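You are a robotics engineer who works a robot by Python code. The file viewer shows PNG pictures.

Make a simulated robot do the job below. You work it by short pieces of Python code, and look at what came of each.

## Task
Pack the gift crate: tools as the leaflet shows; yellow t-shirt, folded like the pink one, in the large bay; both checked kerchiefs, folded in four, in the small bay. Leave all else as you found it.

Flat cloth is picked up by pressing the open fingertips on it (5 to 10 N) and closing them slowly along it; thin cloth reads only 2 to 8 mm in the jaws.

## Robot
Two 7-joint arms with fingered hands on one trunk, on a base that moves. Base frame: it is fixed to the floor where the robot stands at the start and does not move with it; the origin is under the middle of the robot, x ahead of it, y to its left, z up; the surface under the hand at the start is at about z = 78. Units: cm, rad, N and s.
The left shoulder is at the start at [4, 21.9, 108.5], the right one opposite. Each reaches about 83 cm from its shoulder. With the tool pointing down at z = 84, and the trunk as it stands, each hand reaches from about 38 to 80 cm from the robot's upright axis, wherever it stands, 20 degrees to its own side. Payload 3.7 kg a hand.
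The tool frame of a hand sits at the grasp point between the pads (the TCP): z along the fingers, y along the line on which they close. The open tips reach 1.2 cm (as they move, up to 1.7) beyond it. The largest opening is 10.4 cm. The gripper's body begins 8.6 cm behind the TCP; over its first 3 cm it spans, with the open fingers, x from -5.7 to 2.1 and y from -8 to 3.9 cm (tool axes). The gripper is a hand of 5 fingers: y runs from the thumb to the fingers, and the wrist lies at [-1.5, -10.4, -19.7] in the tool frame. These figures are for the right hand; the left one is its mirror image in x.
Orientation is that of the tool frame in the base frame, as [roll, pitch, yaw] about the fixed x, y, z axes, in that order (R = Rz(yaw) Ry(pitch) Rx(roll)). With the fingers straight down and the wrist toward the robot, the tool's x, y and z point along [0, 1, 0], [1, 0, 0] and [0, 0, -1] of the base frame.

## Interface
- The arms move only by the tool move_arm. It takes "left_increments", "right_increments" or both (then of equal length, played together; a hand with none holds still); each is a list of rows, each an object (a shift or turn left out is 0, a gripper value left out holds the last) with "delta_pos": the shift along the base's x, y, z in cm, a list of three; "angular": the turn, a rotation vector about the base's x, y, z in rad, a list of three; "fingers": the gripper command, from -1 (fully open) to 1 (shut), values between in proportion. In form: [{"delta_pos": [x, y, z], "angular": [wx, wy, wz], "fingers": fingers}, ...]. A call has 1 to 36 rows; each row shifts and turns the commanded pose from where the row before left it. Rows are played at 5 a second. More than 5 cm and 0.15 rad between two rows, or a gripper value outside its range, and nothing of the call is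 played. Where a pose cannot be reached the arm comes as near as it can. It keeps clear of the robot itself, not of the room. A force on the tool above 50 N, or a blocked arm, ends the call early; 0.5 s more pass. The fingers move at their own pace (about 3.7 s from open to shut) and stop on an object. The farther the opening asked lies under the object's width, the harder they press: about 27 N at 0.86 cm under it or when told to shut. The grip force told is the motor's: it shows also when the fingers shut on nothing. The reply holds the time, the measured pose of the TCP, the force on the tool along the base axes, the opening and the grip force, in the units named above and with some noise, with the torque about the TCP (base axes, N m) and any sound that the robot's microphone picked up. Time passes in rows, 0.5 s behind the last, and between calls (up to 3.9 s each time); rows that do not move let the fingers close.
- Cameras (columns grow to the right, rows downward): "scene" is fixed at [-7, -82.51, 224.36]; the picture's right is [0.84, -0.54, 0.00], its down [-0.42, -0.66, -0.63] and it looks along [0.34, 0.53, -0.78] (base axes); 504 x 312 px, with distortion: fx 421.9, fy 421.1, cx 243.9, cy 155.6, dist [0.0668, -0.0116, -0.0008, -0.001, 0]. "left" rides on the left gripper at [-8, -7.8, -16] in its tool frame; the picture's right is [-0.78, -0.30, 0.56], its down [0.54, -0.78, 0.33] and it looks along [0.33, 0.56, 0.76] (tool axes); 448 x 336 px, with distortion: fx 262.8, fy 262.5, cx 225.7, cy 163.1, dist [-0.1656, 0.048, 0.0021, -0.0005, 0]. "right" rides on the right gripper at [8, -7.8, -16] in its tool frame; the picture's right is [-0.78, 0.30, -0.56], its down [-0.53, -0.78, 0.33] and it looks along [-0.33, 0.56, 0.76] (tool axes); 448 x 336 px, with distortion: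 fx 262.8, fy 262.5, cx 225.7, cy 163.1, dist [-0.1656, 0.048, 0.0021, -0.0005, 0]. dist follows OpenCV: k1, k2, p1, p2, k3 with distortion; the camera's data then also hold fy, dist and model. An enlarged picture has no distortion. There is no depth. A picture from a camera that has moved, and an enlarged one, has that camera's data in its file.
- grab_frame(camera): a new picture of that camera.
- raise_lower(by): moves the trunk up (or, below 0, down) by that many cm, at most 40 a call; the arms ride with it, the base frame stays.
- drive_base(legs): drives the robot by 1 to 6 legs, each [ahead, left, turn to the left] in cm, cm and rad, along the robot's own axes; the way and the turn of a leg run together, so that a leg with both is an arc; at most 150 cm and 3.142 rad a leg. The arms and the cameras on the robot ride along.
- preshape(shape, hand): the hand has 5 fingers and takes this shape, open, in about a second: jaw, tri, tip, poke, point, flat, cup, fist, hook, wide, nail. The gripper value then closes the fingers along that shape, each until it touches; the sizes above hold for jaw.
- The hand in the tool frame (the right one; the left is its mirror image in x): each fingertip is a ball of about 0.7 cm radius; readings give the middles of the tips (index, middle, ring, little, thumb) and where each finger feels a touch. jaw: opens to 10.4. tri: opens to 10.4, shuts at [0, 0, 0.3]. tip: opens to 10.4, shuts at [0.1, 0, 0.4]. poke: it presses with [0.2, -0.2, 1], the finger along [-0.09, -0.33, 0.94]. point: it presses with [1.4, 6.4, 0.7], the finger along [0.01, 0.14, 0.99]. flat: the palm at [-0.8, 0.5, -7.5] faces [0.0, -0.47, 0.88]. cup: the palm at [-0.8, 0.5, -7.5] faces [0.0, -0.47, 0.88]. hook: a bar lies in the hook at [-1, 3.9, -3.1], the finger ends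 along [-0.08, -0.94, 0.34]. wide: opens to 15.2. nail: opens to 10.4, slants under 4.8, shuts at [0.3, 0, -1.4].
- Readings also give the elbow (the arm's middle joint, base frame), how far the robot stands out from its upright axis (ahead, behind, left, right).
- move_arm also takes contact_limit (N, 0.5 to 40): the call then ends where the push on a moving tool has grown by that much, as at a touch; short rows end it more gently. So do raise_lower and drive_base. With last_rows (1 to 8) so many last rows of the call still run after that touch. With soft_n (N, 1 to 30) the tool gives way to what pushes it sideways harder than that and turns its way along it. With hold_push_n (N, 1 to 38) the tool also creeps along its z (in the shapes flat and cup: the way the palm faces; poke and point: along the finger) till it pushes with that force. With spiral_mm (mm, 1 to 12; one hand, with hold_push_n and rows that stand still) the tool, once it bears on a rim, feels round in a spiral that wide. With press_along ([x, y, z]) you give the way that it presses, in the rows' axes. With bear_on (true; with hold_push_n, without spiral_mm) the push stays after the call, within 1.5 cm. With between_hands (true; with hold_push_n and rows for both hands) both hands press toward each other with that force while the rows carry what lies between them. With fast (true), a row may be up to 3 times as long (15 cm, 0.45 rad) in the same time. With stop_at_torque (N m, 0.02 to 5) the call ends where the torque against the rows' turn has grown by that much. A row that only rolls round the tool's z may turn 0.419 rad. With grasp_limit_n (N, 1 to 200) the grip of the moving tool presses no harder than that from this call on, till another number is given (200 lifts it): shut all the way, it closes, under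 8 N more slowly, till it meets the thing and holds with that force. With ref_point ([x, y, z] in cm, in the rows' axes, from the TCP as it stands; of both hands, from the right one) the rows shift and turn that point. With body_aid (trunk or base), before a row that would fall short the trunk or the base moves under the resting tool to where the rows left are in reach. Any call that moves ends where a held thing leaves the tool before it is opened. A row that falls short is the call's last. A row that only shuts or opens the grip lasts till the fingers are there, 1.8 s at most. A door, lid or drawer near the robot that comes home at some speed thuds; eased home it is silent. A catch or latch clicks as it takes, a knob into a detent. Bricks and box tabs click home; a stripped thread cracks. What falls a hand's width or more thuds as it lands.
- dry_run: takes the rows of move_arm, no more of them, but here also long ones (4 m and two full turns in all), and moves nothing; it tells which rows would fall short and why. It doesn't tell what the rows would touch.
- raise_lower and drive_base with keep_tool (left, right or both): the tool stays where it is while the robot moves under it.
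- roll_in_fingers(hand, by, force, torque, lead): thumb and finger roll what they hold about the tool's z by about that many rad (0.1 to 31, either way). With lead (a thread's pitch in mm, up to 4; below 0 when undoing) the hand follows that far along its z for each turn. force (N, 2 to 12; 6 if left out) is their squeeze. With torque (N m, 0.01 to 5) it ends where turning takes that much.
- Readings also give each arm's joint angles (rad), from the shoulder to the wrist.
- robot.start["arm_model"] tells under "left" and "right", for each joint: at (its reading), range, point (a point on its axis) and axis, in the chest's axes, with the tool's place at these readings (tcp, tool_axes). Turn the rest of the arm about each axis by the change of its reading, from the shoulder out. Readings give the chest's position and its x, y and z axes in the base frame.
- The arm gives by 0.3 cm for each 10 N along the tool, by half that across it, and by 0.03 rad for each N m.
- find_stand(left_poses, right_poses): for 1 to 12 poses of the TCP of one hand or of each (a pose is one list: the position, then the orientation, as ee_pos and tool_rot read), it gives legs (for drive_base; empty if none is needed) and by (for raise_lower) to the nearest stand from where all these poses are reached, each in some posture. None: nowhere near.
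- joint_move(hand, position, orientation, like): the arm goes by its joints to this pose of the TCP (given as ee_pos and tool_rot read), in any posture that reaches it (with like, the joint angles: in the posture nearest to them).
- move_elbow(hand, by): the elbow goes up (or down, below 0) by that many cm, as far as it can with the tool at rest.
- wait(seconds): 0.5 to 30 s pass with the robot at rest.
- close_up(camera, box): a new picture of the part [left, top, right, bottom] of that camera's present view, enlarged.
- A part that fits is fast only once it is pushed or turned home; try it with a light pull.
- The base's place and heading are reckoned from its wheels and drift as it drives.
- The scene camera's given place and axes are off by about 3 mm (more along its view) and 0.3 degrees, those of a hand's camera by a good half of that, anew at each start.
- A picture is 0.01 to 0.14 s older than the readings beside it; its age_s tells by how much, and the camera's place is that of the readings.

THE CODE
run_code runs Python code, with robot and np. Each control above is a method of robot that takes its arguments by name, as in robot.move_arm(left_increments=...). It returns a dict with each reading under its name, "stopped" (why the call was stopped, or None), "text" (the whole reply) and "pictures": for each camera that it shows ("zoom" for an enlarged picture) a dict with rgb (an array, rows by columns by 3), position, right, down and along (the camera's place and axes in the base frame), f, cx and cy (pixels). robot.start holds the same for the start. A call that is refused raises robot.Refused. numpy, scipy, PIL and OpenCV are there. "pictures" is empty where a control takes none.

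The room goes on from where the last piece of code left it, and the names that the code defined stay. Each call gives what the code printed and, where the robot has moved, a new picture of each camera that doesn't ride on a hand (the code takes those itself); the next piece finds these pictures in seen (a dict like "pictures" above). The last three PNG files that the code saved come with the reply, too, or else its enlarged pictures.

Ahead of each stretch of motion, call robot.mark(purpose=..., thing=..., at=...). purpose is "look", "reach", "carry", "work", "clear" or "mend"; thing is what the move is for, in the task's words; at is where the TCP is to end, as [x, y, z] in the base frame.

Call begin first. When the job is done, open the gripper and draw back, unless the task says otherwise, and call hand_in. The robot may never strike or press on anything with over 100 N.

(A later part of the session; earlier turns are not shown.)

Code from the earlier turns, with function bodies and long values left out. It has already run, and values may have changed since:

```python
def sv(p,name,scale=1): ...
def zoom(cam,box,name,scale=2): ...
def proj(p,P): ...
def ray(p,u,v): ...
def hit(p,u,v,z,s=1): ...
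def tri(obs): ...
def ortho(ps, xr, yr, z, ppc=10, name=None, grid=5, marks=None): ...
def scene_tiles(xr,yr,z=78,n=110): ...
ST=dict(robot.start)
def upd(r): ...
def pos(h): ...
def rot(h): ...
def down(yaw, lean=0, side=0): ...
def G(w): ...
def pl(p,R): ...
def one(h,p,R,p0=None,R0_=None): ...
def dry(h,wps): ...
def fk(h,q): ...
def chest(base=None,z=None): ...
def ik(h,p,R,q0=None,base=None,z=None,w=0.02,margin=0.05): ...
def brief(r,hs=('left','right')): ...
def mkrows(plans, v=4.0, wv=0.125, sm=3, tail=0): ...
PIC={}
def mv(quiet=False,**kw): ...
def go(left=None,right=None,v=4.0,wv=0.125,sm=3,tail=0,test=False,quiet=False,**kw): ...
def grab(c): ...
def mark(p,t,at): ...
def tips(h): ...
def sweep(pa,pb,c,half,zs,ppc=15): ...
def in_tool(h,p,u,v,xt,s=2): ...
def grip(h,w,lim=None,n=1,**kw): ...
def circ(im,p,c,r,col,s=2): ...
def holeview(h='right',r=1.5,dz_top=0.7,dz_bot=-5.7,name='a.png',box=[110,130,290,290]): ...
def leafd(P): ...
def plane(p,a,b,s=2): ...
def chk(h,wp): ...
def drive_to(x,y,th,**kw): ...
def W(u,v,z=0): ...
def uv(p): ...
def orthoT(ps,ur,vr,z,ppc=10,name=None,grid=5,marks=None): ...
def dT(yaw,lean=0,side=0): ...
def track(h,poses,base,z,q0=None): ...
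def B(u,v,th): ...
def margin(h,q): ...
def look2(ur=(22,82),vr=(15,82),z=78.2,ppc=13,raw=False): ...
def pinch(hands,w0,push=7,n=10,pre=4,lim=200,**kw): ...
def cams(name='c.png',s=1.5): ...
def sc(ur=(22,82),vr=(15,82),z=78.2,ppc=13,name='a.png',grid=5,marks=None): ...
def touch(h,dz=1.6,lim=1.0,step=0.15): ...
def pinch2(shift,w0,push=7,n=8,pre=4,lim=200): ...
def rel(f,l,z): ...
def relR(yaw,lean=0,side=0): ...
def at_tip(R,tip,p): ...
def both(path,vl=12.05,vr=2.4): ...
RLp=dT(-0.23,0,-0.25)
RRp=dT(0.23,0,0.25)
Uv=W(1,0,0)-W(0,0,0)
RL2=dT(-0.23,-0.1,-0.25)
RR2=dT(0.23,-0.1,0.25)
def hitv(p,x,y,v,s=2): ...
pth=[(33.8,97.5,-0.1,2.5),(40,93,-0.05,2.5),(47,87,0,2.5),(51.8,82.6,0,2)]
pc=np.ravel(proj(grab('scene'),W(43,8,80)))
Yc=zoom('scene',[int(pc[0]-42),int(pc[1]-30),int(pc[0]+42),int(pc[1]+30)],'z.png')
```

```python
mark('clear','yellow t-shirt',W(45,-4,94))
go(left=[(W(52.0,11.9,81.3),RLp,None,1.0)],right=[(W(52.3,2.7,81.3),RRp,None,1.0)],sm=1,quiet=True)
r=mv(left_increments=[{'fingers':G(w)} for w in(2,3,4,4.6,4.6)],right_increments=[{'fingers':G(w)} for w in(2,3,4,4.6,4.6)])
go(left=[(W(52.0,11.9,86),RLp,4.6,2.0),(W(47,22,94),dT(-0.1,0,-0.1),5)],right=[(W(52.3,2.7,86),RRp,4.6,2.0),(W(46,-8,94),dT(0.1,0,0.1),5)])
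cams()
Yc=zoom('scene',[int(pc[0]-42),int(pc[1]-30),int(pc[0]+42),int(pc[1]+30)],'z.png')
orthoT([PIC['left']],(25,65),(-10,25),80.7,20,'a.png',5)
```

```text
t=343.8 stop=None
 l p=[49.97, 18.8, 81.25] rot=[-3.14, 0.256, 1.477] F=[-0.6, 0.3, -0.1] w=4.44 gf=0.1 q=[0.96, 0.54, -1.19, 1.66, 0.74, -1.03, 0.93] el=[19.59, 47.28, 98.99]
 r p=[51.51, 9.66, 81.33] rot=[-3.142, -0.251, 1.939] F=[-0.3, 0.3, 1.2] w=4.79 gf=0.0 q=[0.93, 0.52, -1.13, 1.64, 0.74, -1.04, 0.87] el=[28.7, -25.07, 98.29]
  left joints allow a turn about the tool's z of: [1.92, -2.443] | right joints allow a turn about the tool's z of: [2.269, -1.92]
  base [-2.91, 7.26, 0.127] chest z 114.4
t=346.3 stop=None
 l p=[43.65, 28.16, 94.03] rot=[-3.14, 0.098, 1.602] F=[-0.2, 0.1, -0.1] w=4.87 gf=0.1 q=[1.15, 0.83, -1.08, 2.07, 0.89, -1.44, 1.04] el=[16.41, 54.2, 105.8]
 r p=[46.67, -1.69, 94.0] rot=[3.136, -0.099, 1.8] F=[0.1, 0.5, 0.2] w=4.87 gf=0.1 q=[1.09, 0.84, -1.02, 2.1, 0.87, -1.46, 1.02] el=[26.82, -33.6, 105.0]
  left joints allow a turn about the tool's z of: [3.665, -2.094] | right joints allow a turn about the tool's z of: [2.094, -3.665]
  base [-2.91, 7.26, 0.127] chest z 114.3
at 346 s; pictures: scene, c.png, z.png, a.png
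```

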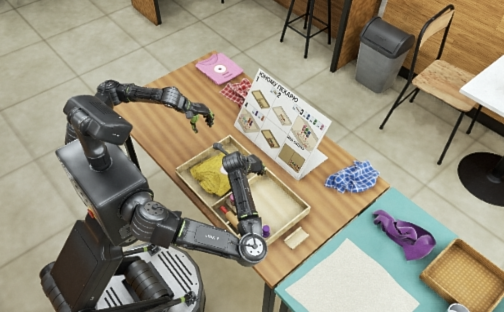

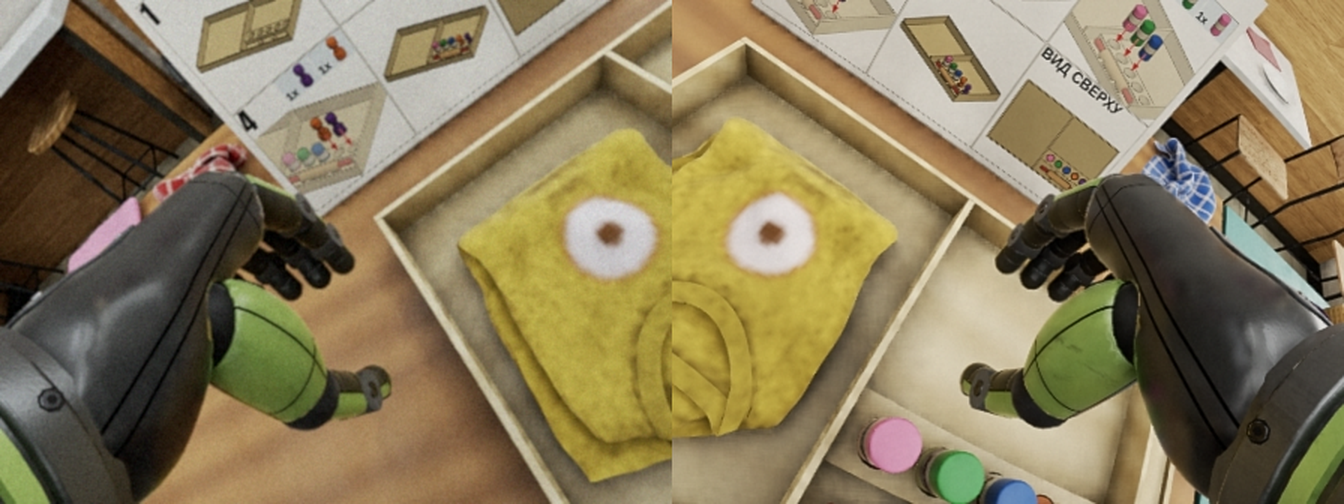

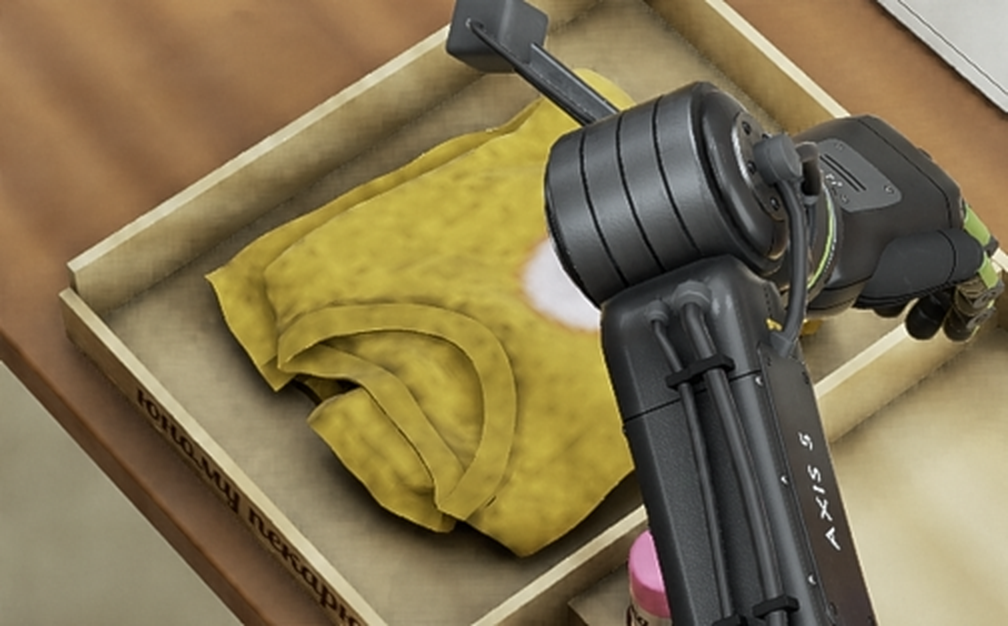

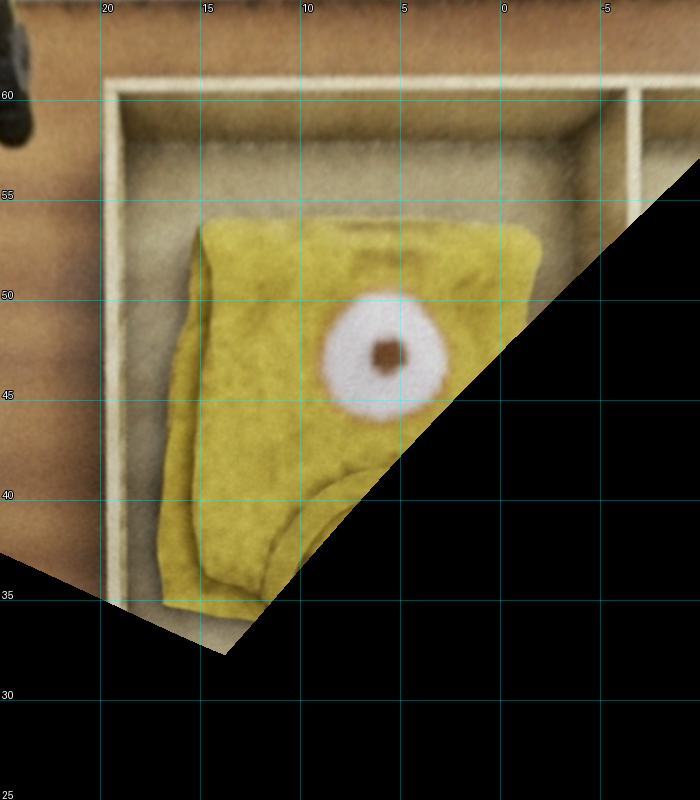

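```python
Ya=zoom('left',[280,70,448,330],'za.png'); Yb=zoom('right',[0,65,170,300],'zb.png')
orthoT([PIC['right']],(25,65),(-10,25),80.7,20,'b.png',5)
```

```text
at 346 s; pictures: za.png, zb.png, b.png
```

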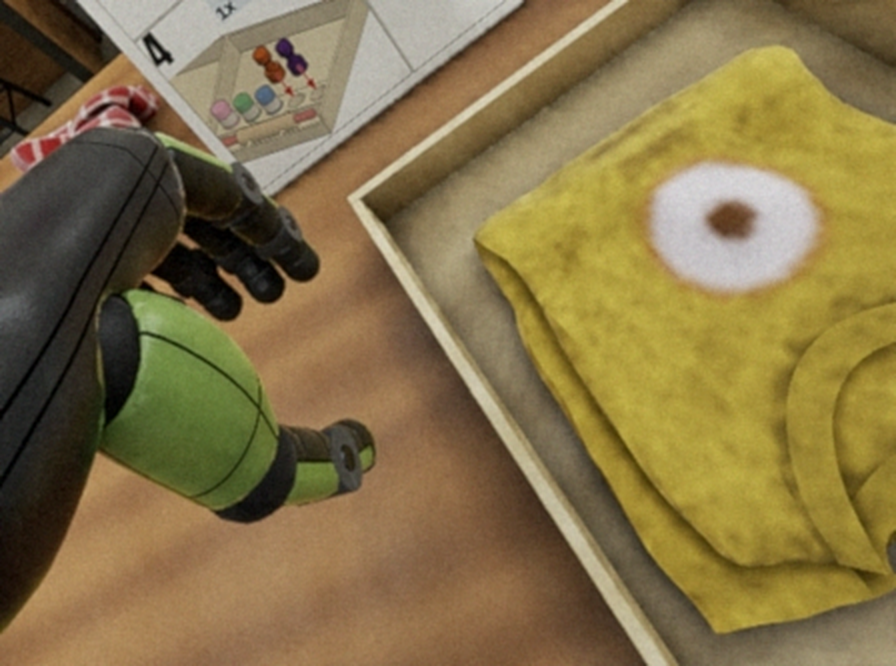

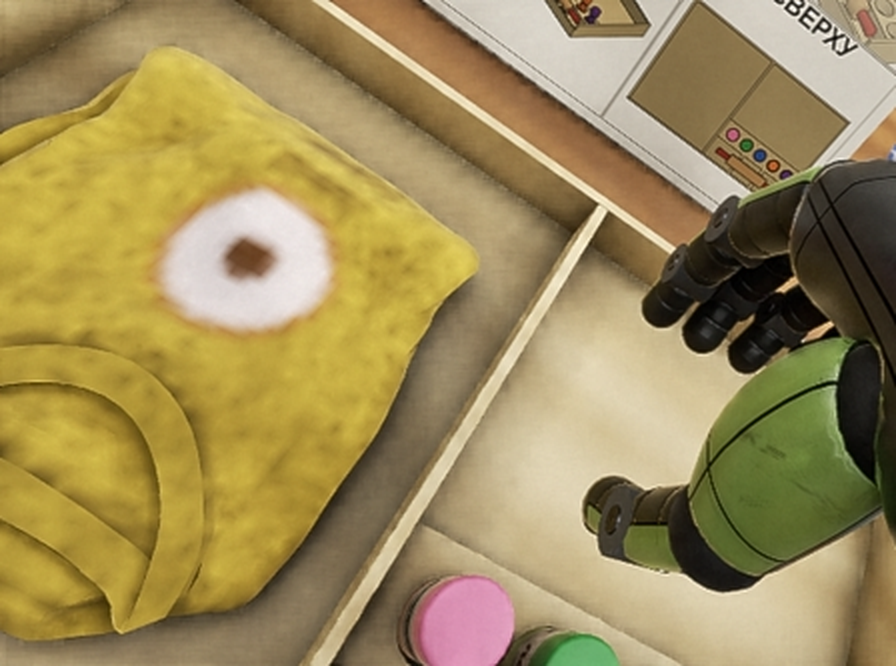

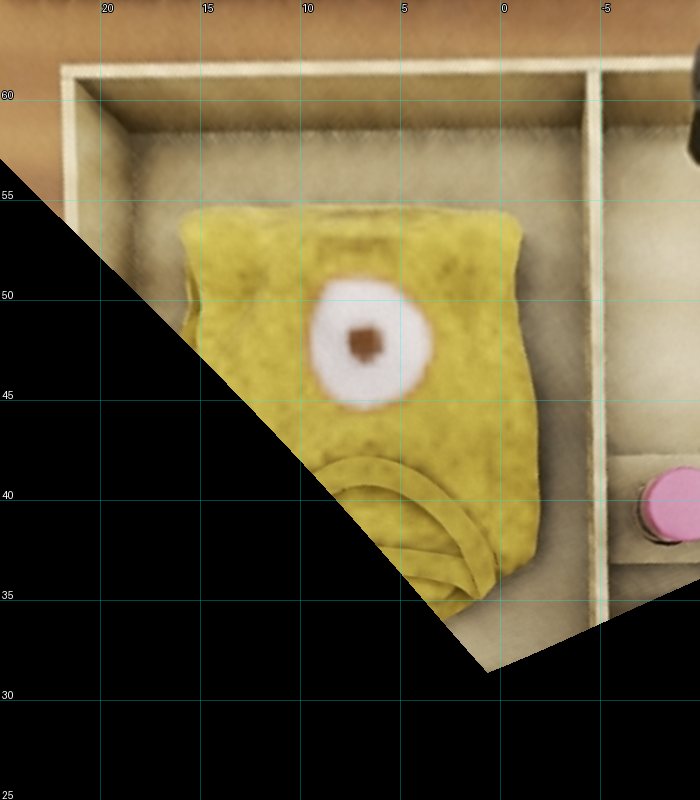

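```python
mark('reach','red checked kerchief',W(77,48,80))
drive_to(*B(8,46,0))
cams()
orthoT([PIC['left']],(65,100),(20,60),79,22,'a.png',5)
orthoT([PIC['right']],(65,100),(20,60),79,22,'b.png',5)
```

```text
t=349.2 stop=None
 l p=[47.81, 67.57, 94.02] rot=[-3.14, 0.098, 1.609] F=[-0.5, 0.1, -0.3] w=4.87 gf=0.1 q=[1.15, 0.82, -1.08, 2.07, 0.89, -1.44, 1.04] el=[20.41, 93.39, 105.9]
 r p=[51.07, 37.77, 93.96] rot=[3.138, -0.1, 1.809] F=[-0.2, 0.2, 0.4] w=4.87 gf=0.1 q=[1.09, 0.84, -1.02, 2.1, 0.87, -1.46, 1.02] el=[31.5, 5.61, 104.98]
  base [1.18, 46.28, 0.135] chest z 114.3
at 349 s; pictures: scene, c.png, a.png, b.png
```

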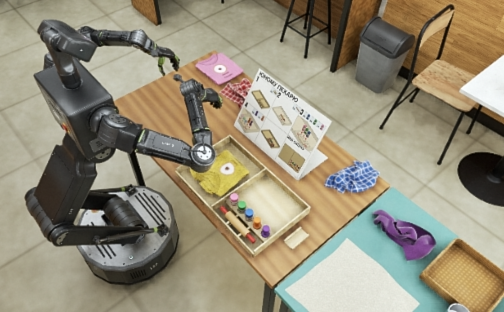

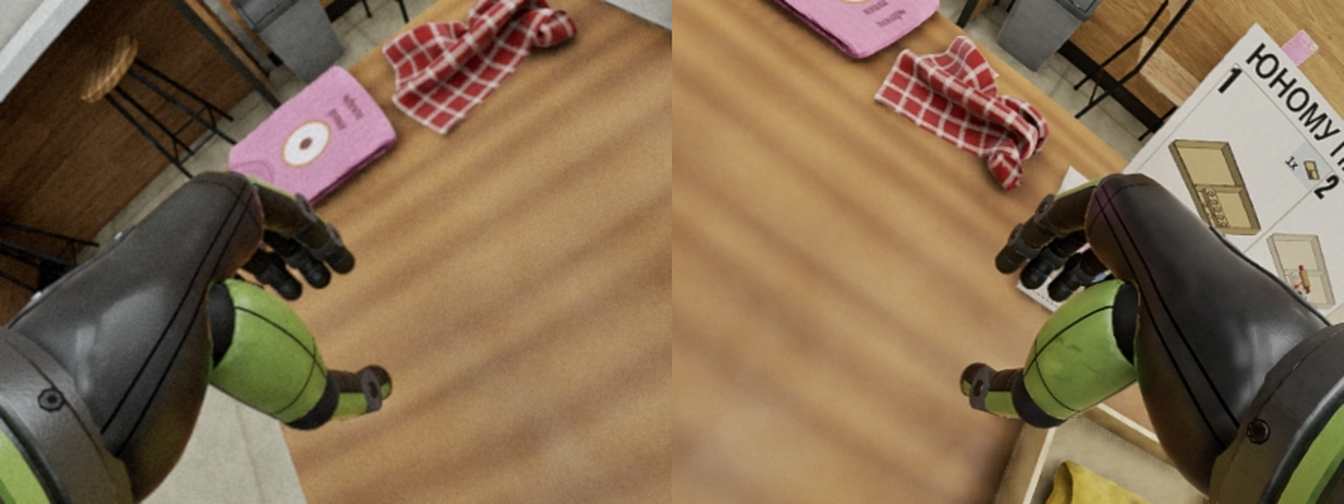

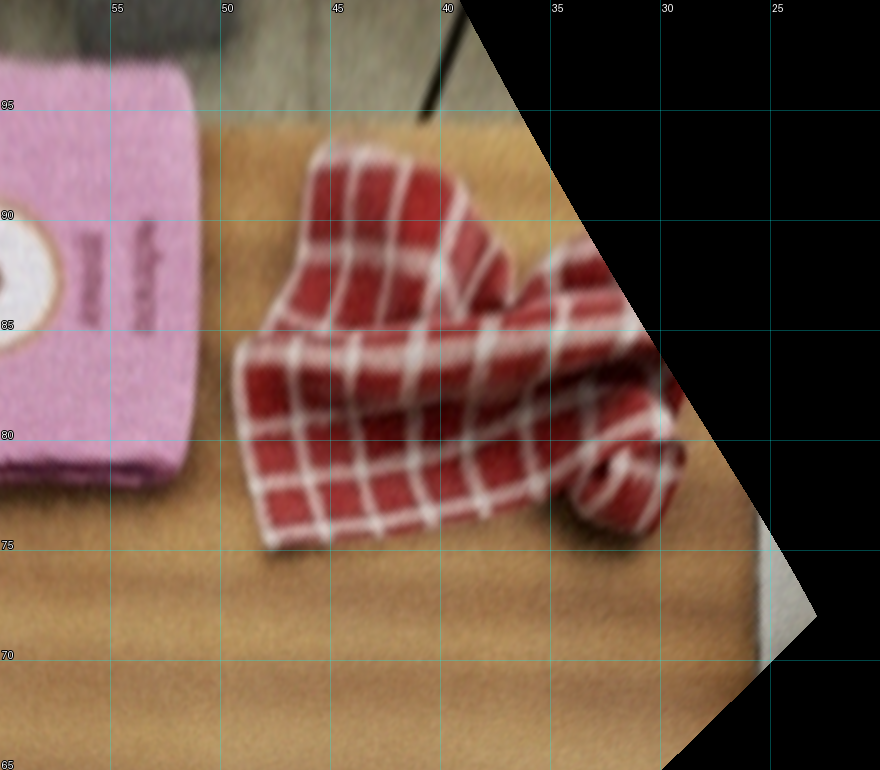

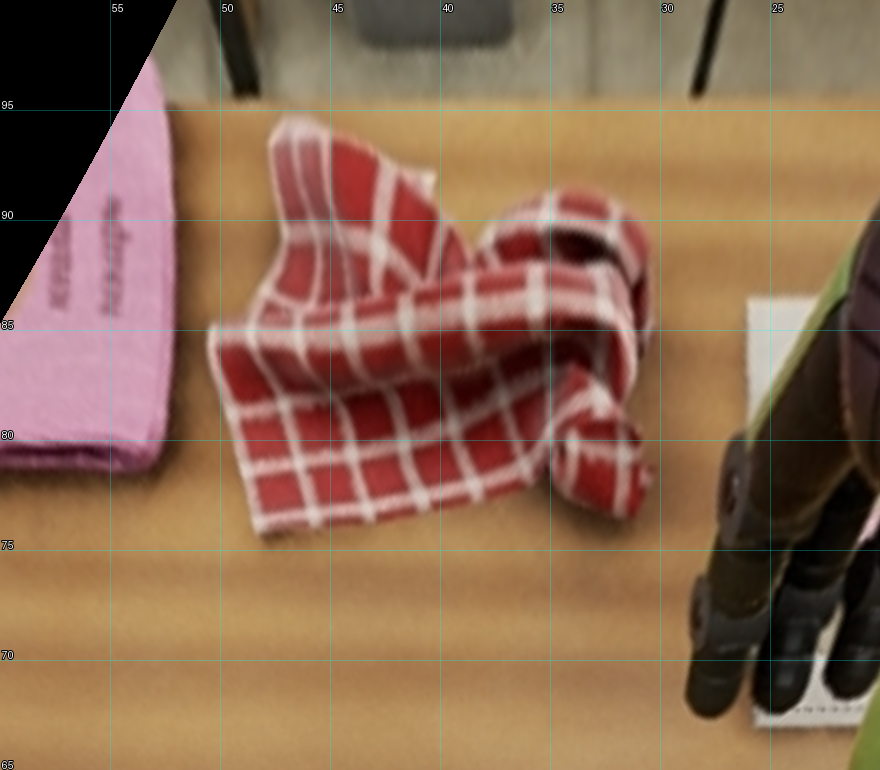

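```python
Ya=zoom('left',[245,0,395,100],'za.png'); Yb=zoom('right',[125,15,265,135],'zb.png')
orthoT([Yb],(70,98),(25,55),78.5,30,'b.png',5)
```

```text
at 349 s; pictures: za.png, zb.png, b.png
```

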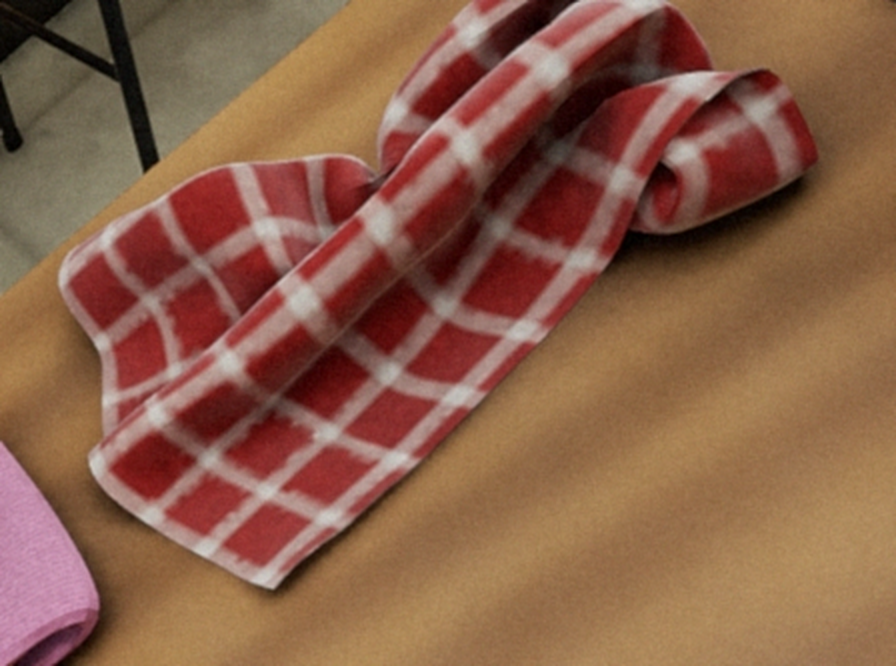

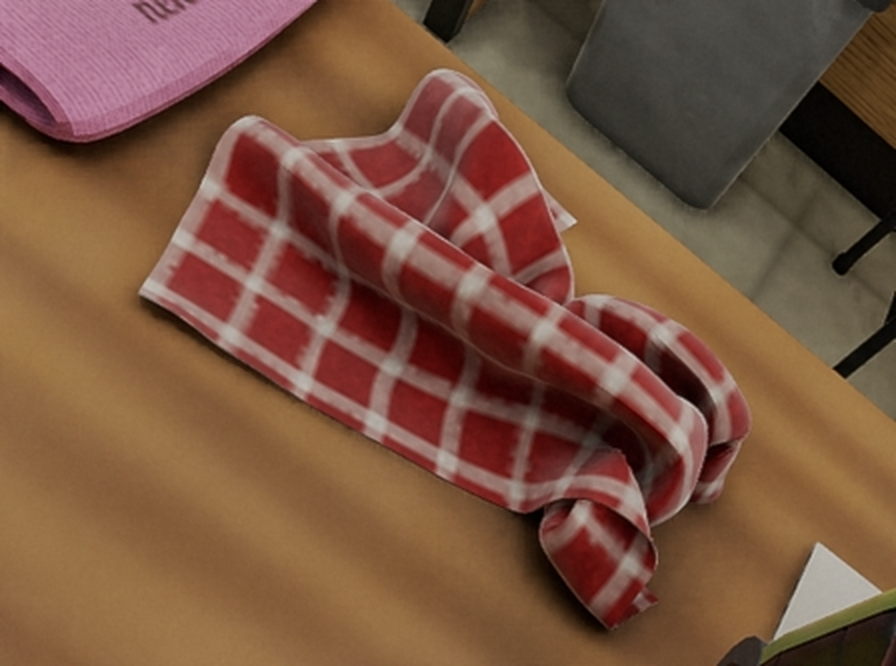

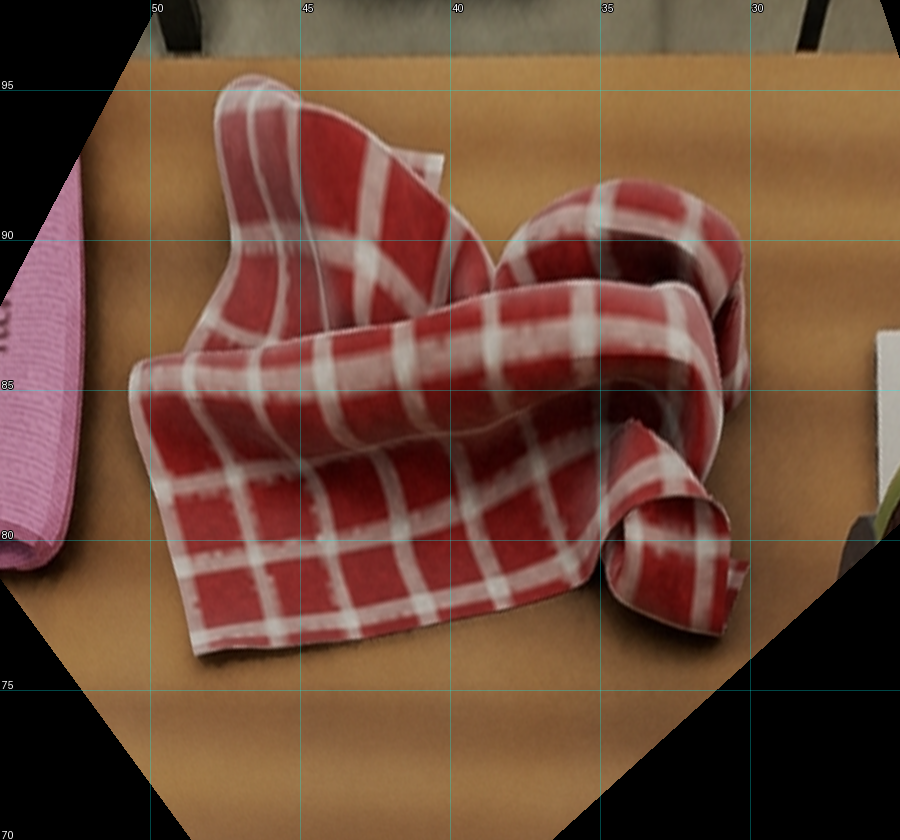

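```python
for k,(a,b) in {'A':((275,588),(140,293)),'1':((330,517),(232,338)),'3':((462,398),(375,430)),'5':((585,260),(517,497)),'6':((622,182),(572,482)),'7':((700,88),(622,487)),'b1':((680,155),(578,515)),'b2':((762,108),(632,570)),'tip':((818,160),(612,630)),'arc':((768,68),(657,555)),'ridge':((378,222),(400,245)),'ridge2':((552,70),(545,335))}.items():
    X,res=tri([(Ya,*a,2),(Yb,*b,2)]); print(k,uv(X),res)
Za=zoom('right',[195,85,245,130],'zb.png'); Zb=zoom('left',[335,0,395,50],'za.png')
```

```text
A [74.52 47.87 79.92] [0.3 0.3]
1 [75.69 45.38 79.54] [0.26 0.26]
3 [76.42 40.59 79.36] [0.24 0.24]
5 [77.47 35.91 79.73] [0.26 0.26]
6 [77.29 34.85 81.67] [0.41 0.41]
7 [75.85 33.7  84.08] [0.41 0.41]
b1 [75.9  34.16 82.34] [0.22 0.22]
b2 [75.97 31.84 81.82] [0.23 0.23]
tip [74.82 31.19 80.32] [0.27 0.27]
arc [76.17 31.57 82.69] [0.28 0.28]
ridge [75.54 42.08 86.77] [0.02 0.02]
ridge2 [75.07 37.75 87.66] [0.1 0.1]
at 349 s; pictures: zb.png, za.png
```

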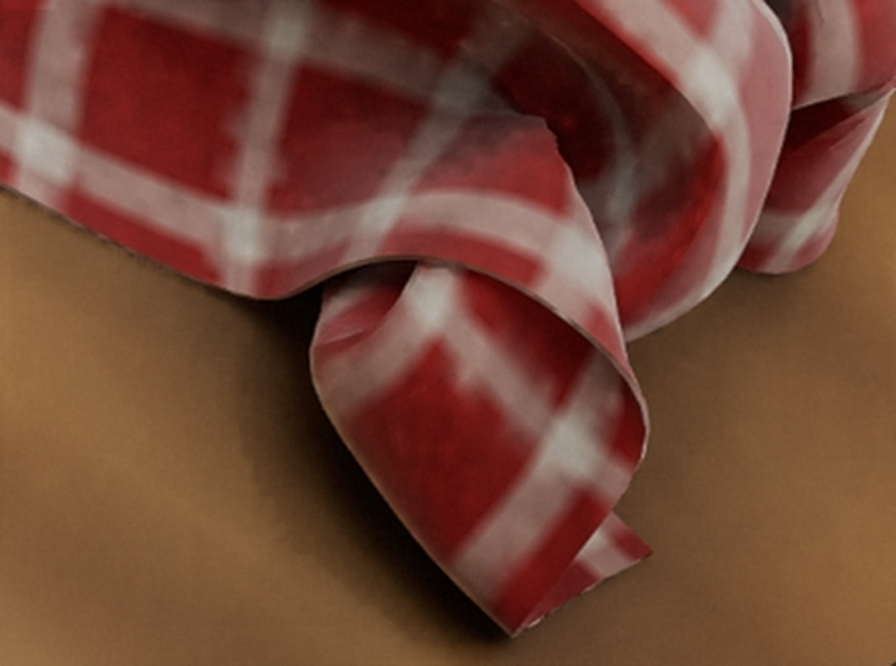

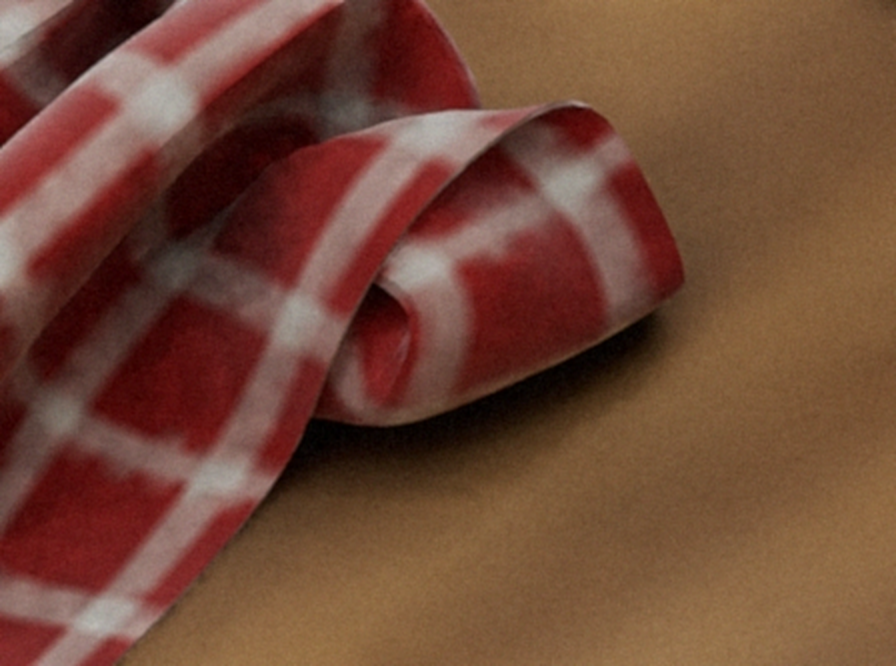

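```python
for k,(a,b) in {'r0':((97,465),(243,125)),'r1':((157,412),(292,163)),'r2':((232,357),(345,203)),'r3':((302,302),(400,245)),'e2':((152,513),(210,190)),'e1':((205,548),(183,242)),'c21':((208,462),(278,226)),'c22':((275,402),(340,277)),'c11':((267,493),(254,283)),'c12':((325,435),(322,327))}.items():
    X,res=tri([(Ya,*a,2),(Yb,*b,2)]); print(k,uv(X),res)
print(ST['stands out'],ST['trunk travel left (down, up)'],ST['chest position'])
for yw,u,v in((-1.0,78.3,44.5),(-0.6,78.8,45.2),(-0.3,78.8,45.5),(0.1,78.6,45.6)):
    print(yw); go(left=[(W(u-3,v,86),dT(yw)),(W(u,v,79.6),dT(yw))],test=True)
```

```text
r0 [81.99 49.36 80.81] [0.23 0.23]
r1 [81.11 47.25 81.68] [0.17 0.17]
r2 [79.91 45.02 82.7 ] [0.22 0.22]
r3 [79.29 42.93 83.27] [0.23 0.23]
e2 [79.91 48.93 79.76] [0.23 0.23]
e1 [77.78 48.41 79.37] [0.24 0.24]
c21 [80.15 46.74 79.94] [0.34 0.34]
c22 [79.96 44.3  80.21] [0.21 0.21]
c11 [77.96 46.1  79.56] [0.31 0.31]
c12 [78.39 43.8  79.51] [0.26 0.26]
[56.0, 36.0, 51.0, 52.0] [-38.1, 9.1] [1.61, 46.45, 114.32]
-1.0
12 rows: left hand would fall short: row 10, 11, 12 (row 10: the arm is stretched; short by 2.5 cm and 0.035 rad; no clear posture reaches the last pose from here; it does with the base 10.0 cm ahead and 0.0 to the left; with body_aid the robot looks for a place from which the rows are in reach)
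left fingertips at the last pose, as now bent (base frame): [[73.2, 51.8, 79.2], [74.5, 52.9, 79.2], [75.9, 53.9, 79.6], [77.1, 54.8, 80.8], [69.5, 57.1, 79.3]]
-0.6
11 rows: left hand would fall short: row 10, 11 (row 10: the arm is stretched; short by 1.8 cm and 0.0 rad; the last pose is in reach with the trunk moved by -15.0 cm; with body_aid the robot looks for a place from which the rows are in reach)
left fingertips at the last pose, as now bent (base frame): [[74.6, 53.4, 79.2], [75.3, 54.9, 79.2], [76.2, 56.4, 79.6], [77.0, 57.7, 80.8], [69.0, 56.9, 79.3]]
-0.3
11 rows: left hand would fall short: row 10, 11 (row 10: the arm is stretched; short by 0.3 cm and 0.0 rad; the last pose is in reach with the trunk moved by -5.0 cm; with body_aid the robot looks for a place from which the rows are in reach)
left fingertips at the last pose, as now bent (base frame): [[75.0, 54.6, 79.2], [75.3, 56.2, 79.2], [75.7, 57.9, 79.6], [76.0, 59.4, 80.8], [68.7, 56.2, 79.3]]
0.1
11 rows: left hand would fall short: row 10, 11 (row 10: the arm is stretched; short by 0.5 cm and 0.0 rad; the last pose is in reach with the trunk moved by -5.0 cm; with body_aid the robot looks for a place from which the rows are in reach)
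left fingertips at the last pose, as now bent (base frame): [[75.0, 55.9, 79.2], [74.6, 57.6, 79.2], [74.3, 59.3, 79.6], [74.0, 60.7, 80.8], [68.5, 55.0, 79.3]]
at 349 s; pictures: scene
```

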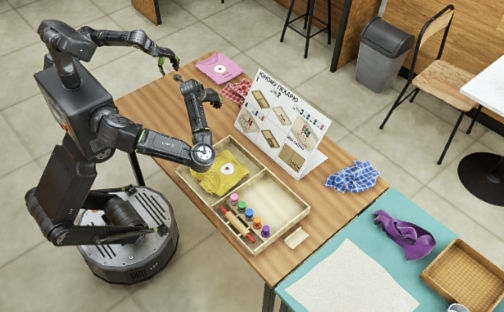

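```python
mark('reach','red checked kerchief',W(78.7,46.4,79.6))
drive_to(*B(10.8,45.7,0))
RA=dT(0.05,0,0.05)
go(left=[(W(72,48.5,87),RA,4.3),(W(76.6,46.3,82.6),RA,4.3,2.5)])
cams()
orthoT([PIC['left']],(68,90),(36,58),78.4,35,'a.png',2)
print([uv(t) for t in tips('left')])
```

```text
t=350.6 stop=None
 l p=[51.39, 68.0, 93.93] rot=[-3.136, 0.098, 1.61] F=[-0.6, 0.5, -0.4] w=4.87 gf=0.1 q=[1.15, 0.82, -1.08, 2.06, 0.89, -1.44, 1.04] el=[23.79, 93.81, 105.81]
 r p=[54.62, 38.24, 93.88] rot=[3.14, -0.1, 1.809] F=[-0.2, 0.7, 0.7] w=4.87 gf=0.1 q=[1.09, 0.84, -1.02, 2.1, 0.88, -1.45, 1.02] el=[34.91, 6.11, 104.88]
  base [4.87, 46.34, 0.133] chest z 114.3
t=353.6 stop=None
 l p=[69.56, 56.24, 82.68] rot=[3.138, -0.052, 1.756] F=[-0.2, 0.0, 0.0] w=4.38 gf=0.1 q=[1.22, 0.04, -1.3, 0.94, 0.57, -1.21, 0.99] el=[35.59, 72.69, 103.79]
  left joints allow a turn about the tool's z of: [1.222, -0.698]
  base [4.87, 46.34, 0.133] chest z 114.3
[array([79.37, 45.94, 82.31]), array([79.31, 47.61, 82.36]), array([79.26, 49.28, 82.88]), array([79.36, 50.71, 84.13]), array([73.56, 46.21, 82.4 ])]
at 354 s; pictures: scene, c.png, a.png
```

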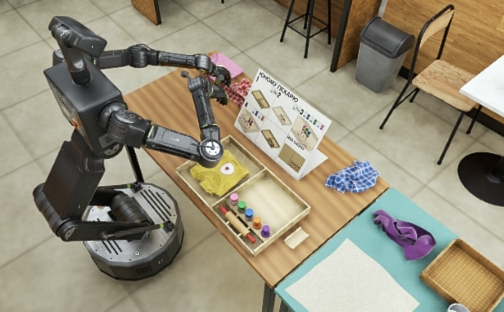

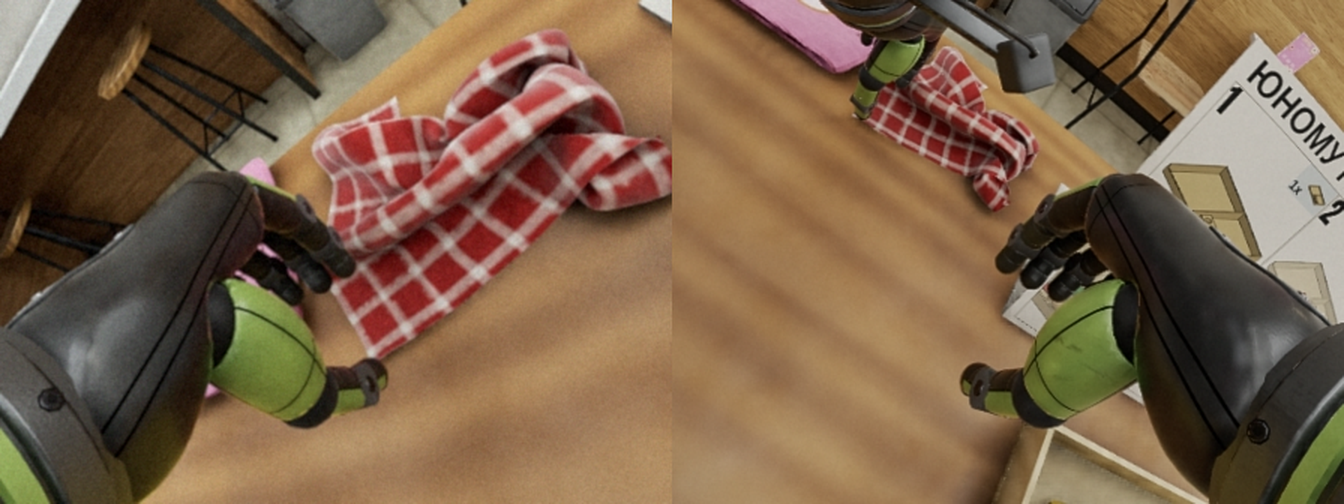

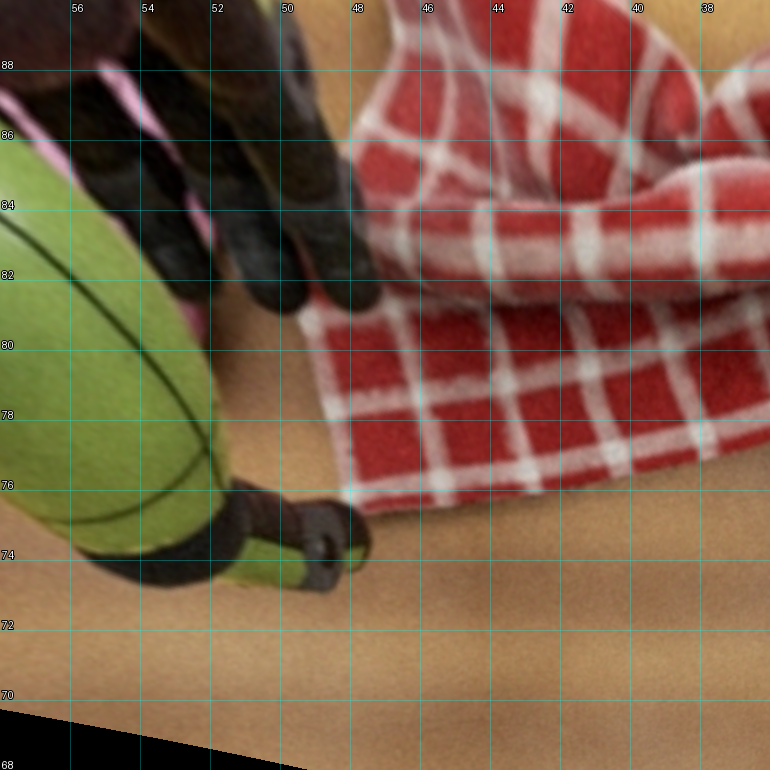

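```python
go(left=[(W(77.6,46.3,80.5),RA,4.3,1.5),(W(78.95,46.3,79.9),RA,4.3,1.0)],sm=2,quiet=True)
r=pinch2({'left':-1.5*Uv},4.3,push=7,lim=14)
cams()
```

```text
t=358.3 stop=None
 l p=[70.56, 56.21, 79.51] rot=[3.138, -0.043, 1.754] F=[0.4, -0.3, 6.9] w=1.01 gf=14.4 q=[1.22, -0.01, -1.38, 0.79, 0.62, -1.08, 0.99] el=[35.61, 71.0, 103.69]
  left joints allow a turn about the tool's z of: [0.873, -0.524]
  base [4.87, 46.34, 0.133] chest z 114.3
left [77.48 46.2  79.51] tips z [79.29 79.4  79.5  80.82 79.6 ]
at 358 s; pictures: scene, c.png
```

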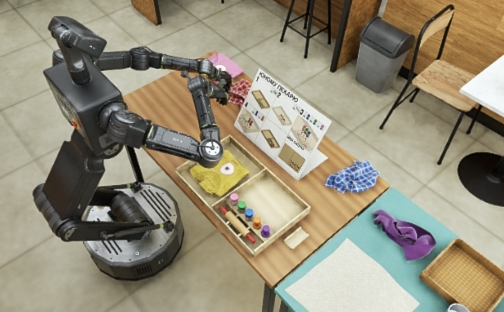

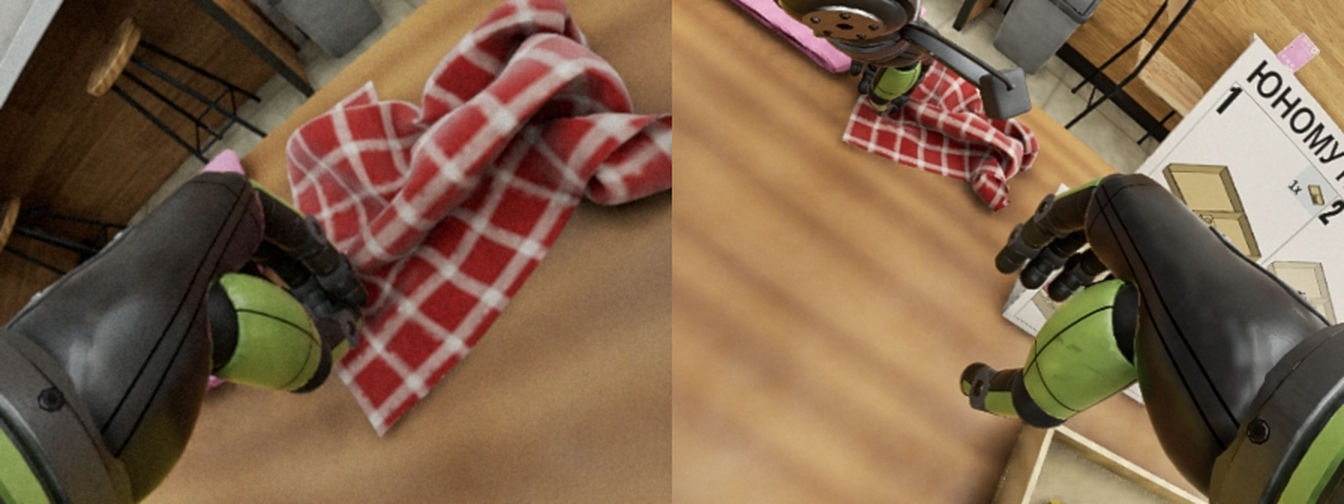

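```python
Za=zoom('left',[170,140,330,300],'za.png'); Zb=zoom('right',[100,25,200,115],'zb.png')
orthoT([PIC['left']],(68,90),(36,58),78.4,35,'a.png',2)
print([uv(t) for t in tips('left')]); print(r['text'])
```

```text
[array([78.29, 45.63, 79.29]), array([78.29, 47.35, 79.4 ]), array([78.13, 48.98, 79.5 ]), array([78.25, 50.49, 80.82]), array([77.49, 46.23, 79.6 ])]
t: 358.3
left_ee_pos: [70.56, 56.21, 79.51]
left_tool_rot: [3.138, -0.043, 1.754]
left_wrist_force: [0.4, -0.3, 6.9]
left_mean force: [0.65, -0.26, 5.86]
left_moment: [0.01, -0.12, 0.01]
left_grip_width: 1.01
left_gripper_force: 14.4
left_shape: jaw
left_fingertips: [[-0.62, 0.78, 0.2], [1.1, 0.86, 0.16], [2.74, 0.78, 0.13], [4.3, 0.98, -1.12], [0.03, 0.01, -0.09]]
left_joint angles: [1.215, -0.007, -1.379, 0.787, 0.621, -1.075, 0.993]
left_elbow: [35.61, 71.0, 103.69]
right_ee_pos: [54.48, 38.12, 93.94]
right_tool_rot: [3.137, -0.102, 1.809]
right_wrist_force: [0.0, 0.5, 0.3]
right_mean force: [-0.07, 0.48, 0.3]
right_moment: [-0.1, 0.0, -0.02]
right_grip_width: 4.87
right_gripper_force: 0.2
right_shape: jaw
right_fingertips: [[0.58, 3.21, 0.33], [-1.11, 3.12, 0.4], [-2.73, 3.17, -0.02], [-4.31, 3.5, -1.19], [0.01, -3.23, 0.33]]
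right_joint angles: [1.089, 0.841, -1.018, 2.103, 0.873, -1.456, 1.025]
right_elbow: [34.91, 6.11, 104.88]
left joints allow a turn about the tool's z of: [0.873, -0.524]
trunk travel left (down, up): [-38.1, 9.1]
robot x, y, heading: [4.87, 46.34, 0.133]
stands out: [71.0, 36.0, 27.0, 52.0]
chest position: [5.01, 46.72, 114.31]
chest axes: [[0.9908, 0.1352, -0.002], [-0.1352, 0.9908, 0.0012], [0.0021, -0.0009, 1.0]]
at 358 s; pictures: za.png, zb.png, a.png
```

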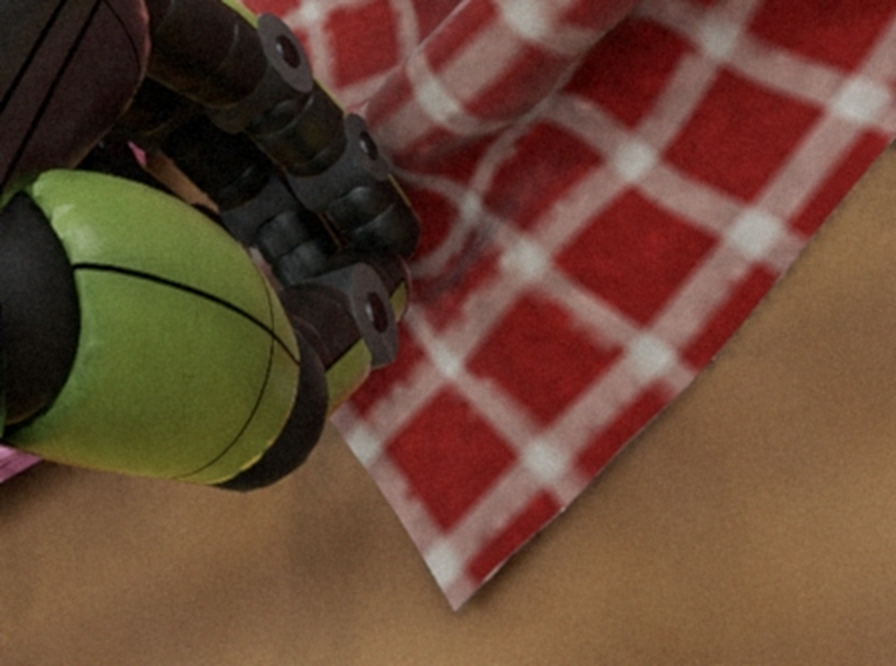

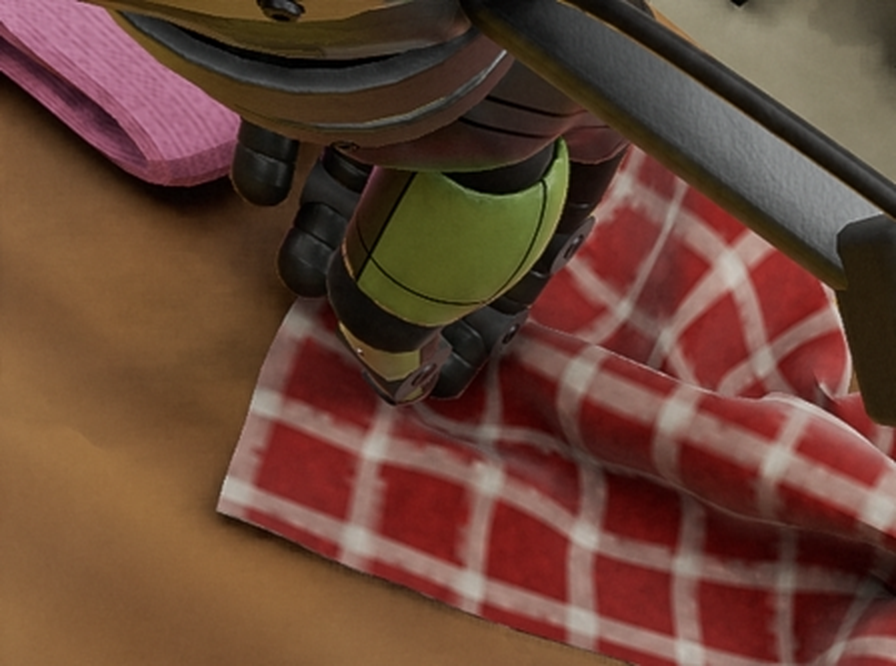

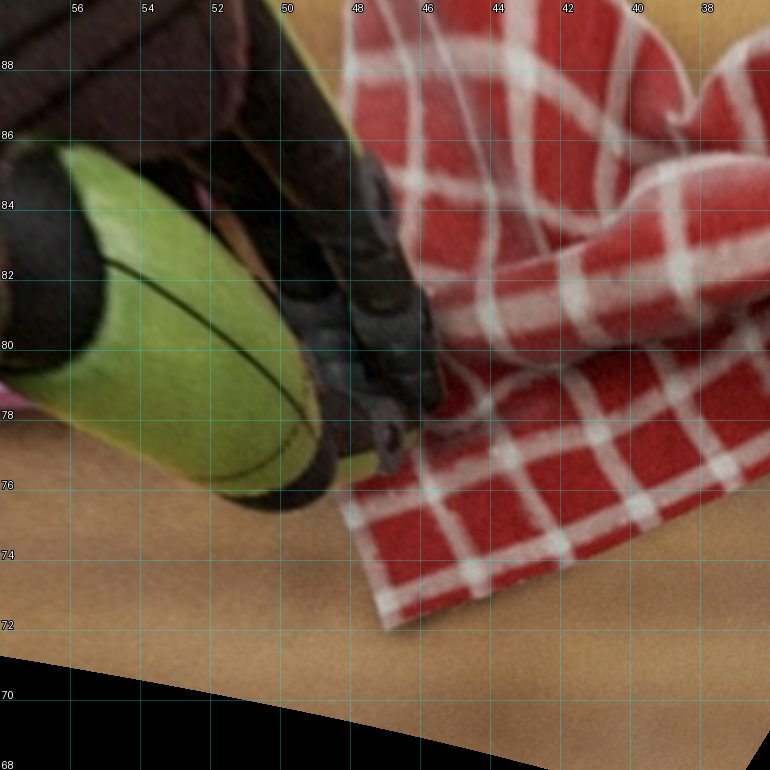

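```python
mark('mend','red checked kerchief',W(75.5,44.3,79.6))
RA=dT(-0.75,0.025,0.02)
go(left=[(W(77,46,82),None,4.4,1.5),(W(75.4,44.3,81.6),RA,4.4,2)],wv=0.14)
grab('left'); orthoT([PIC['left']],(66,88),(33,55),78.4,35,'a.png',2,marks=None)
print([uv(t) for t in tips('left')])
```

```text
t=360.6 stop=None
 l p=[68.66, 54.03, 81.22] rot=[3.122, -0.03, 0.961] F=[-0.4, 0.3, 0.3] w=4.41 gf=0.1 q=[1.19, 0.15, -1.28, 0.92, 1.12, -0.85, -0.02] el=[34.8, 75.89, 103.3]
  left joints allow a turn about the tool's z of: [0.524, -1.571]
  base [4.87, 46.34, 0.133] chest z 114.3
[array([77.07, 41.83, 80.84]), array([78.17, 43.21, 80.93]), array([79.34, 44.23, 81.25]), array([80.49, 45.3 , 82.59]), array([73.04, 46.26, 80.89])]
at 361 s; pictures: scene, a.png
```

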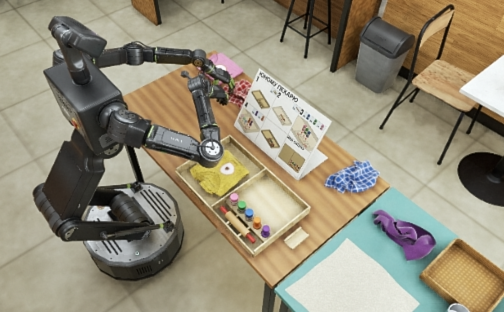

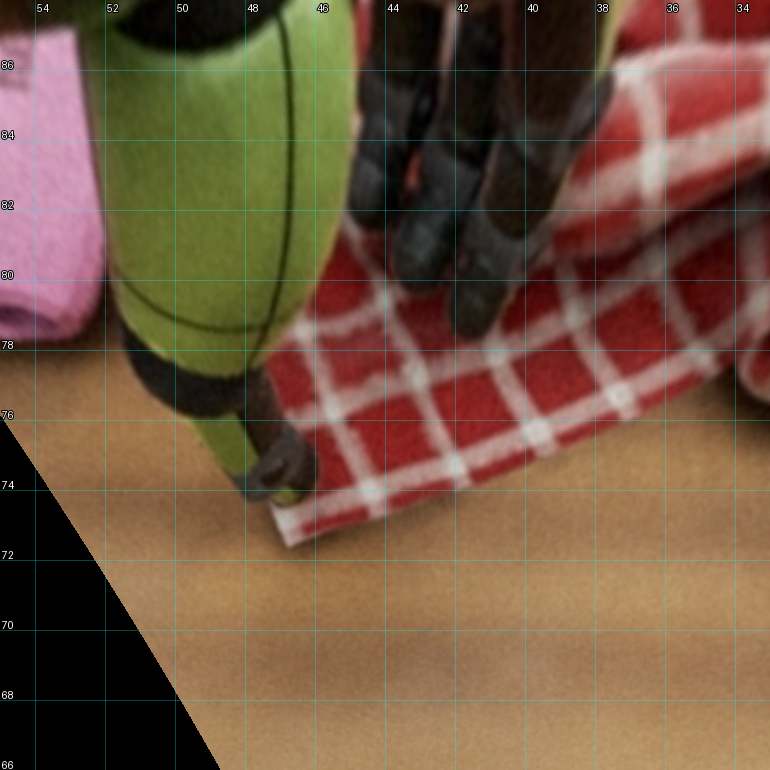

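```python
go(left=[(W(75.95,44.15,79.8),RA,4.4,1.0)],sm=1,quiet=True)
r=mv(left_increments=[{'delta_pos':[0,0,0]}]*4,hold_push_n=7)
print([uv(t) for t in tips('left')], ST['left_fingertips'])
```

```text
t=362.6 stop=None
 l p=[69.29, 53.96, 79.69] rot=[3.117, -0.017, 0.953] F=[-0.8, 0.2, 7.5] w=4.51 gf=0.0 q=[1.18, 0.1, -1.26, 0.81, 1.16, -0.81, -0.12] el=[34.89, 74.5, 102.71]
  left_touch: [-, -, -, -, [-0.3, -3.32, 1.21]] | left joints allow a turn about the tool's z of: [0.349, -1.396]
  base [4.87, 46.34, 0.133] chest z 114.3
[array([77.66, 41.66, 79.33]), array([78.77, 43.03, 79.4 ]), array([79.95, 44.04, 79.7 ]), array([81.12, 45.12, 81.02]), array([73.67, 46.12, 79.34])] [[-0.63, 2.96, 0.42], [1.13, 2.83, 0.38], [2.68, 3.01, 0.11], [4.29, 3.15, -1.18], [-0.1, -3.0, 0.27]]
at 363 s; pictures: scene
```

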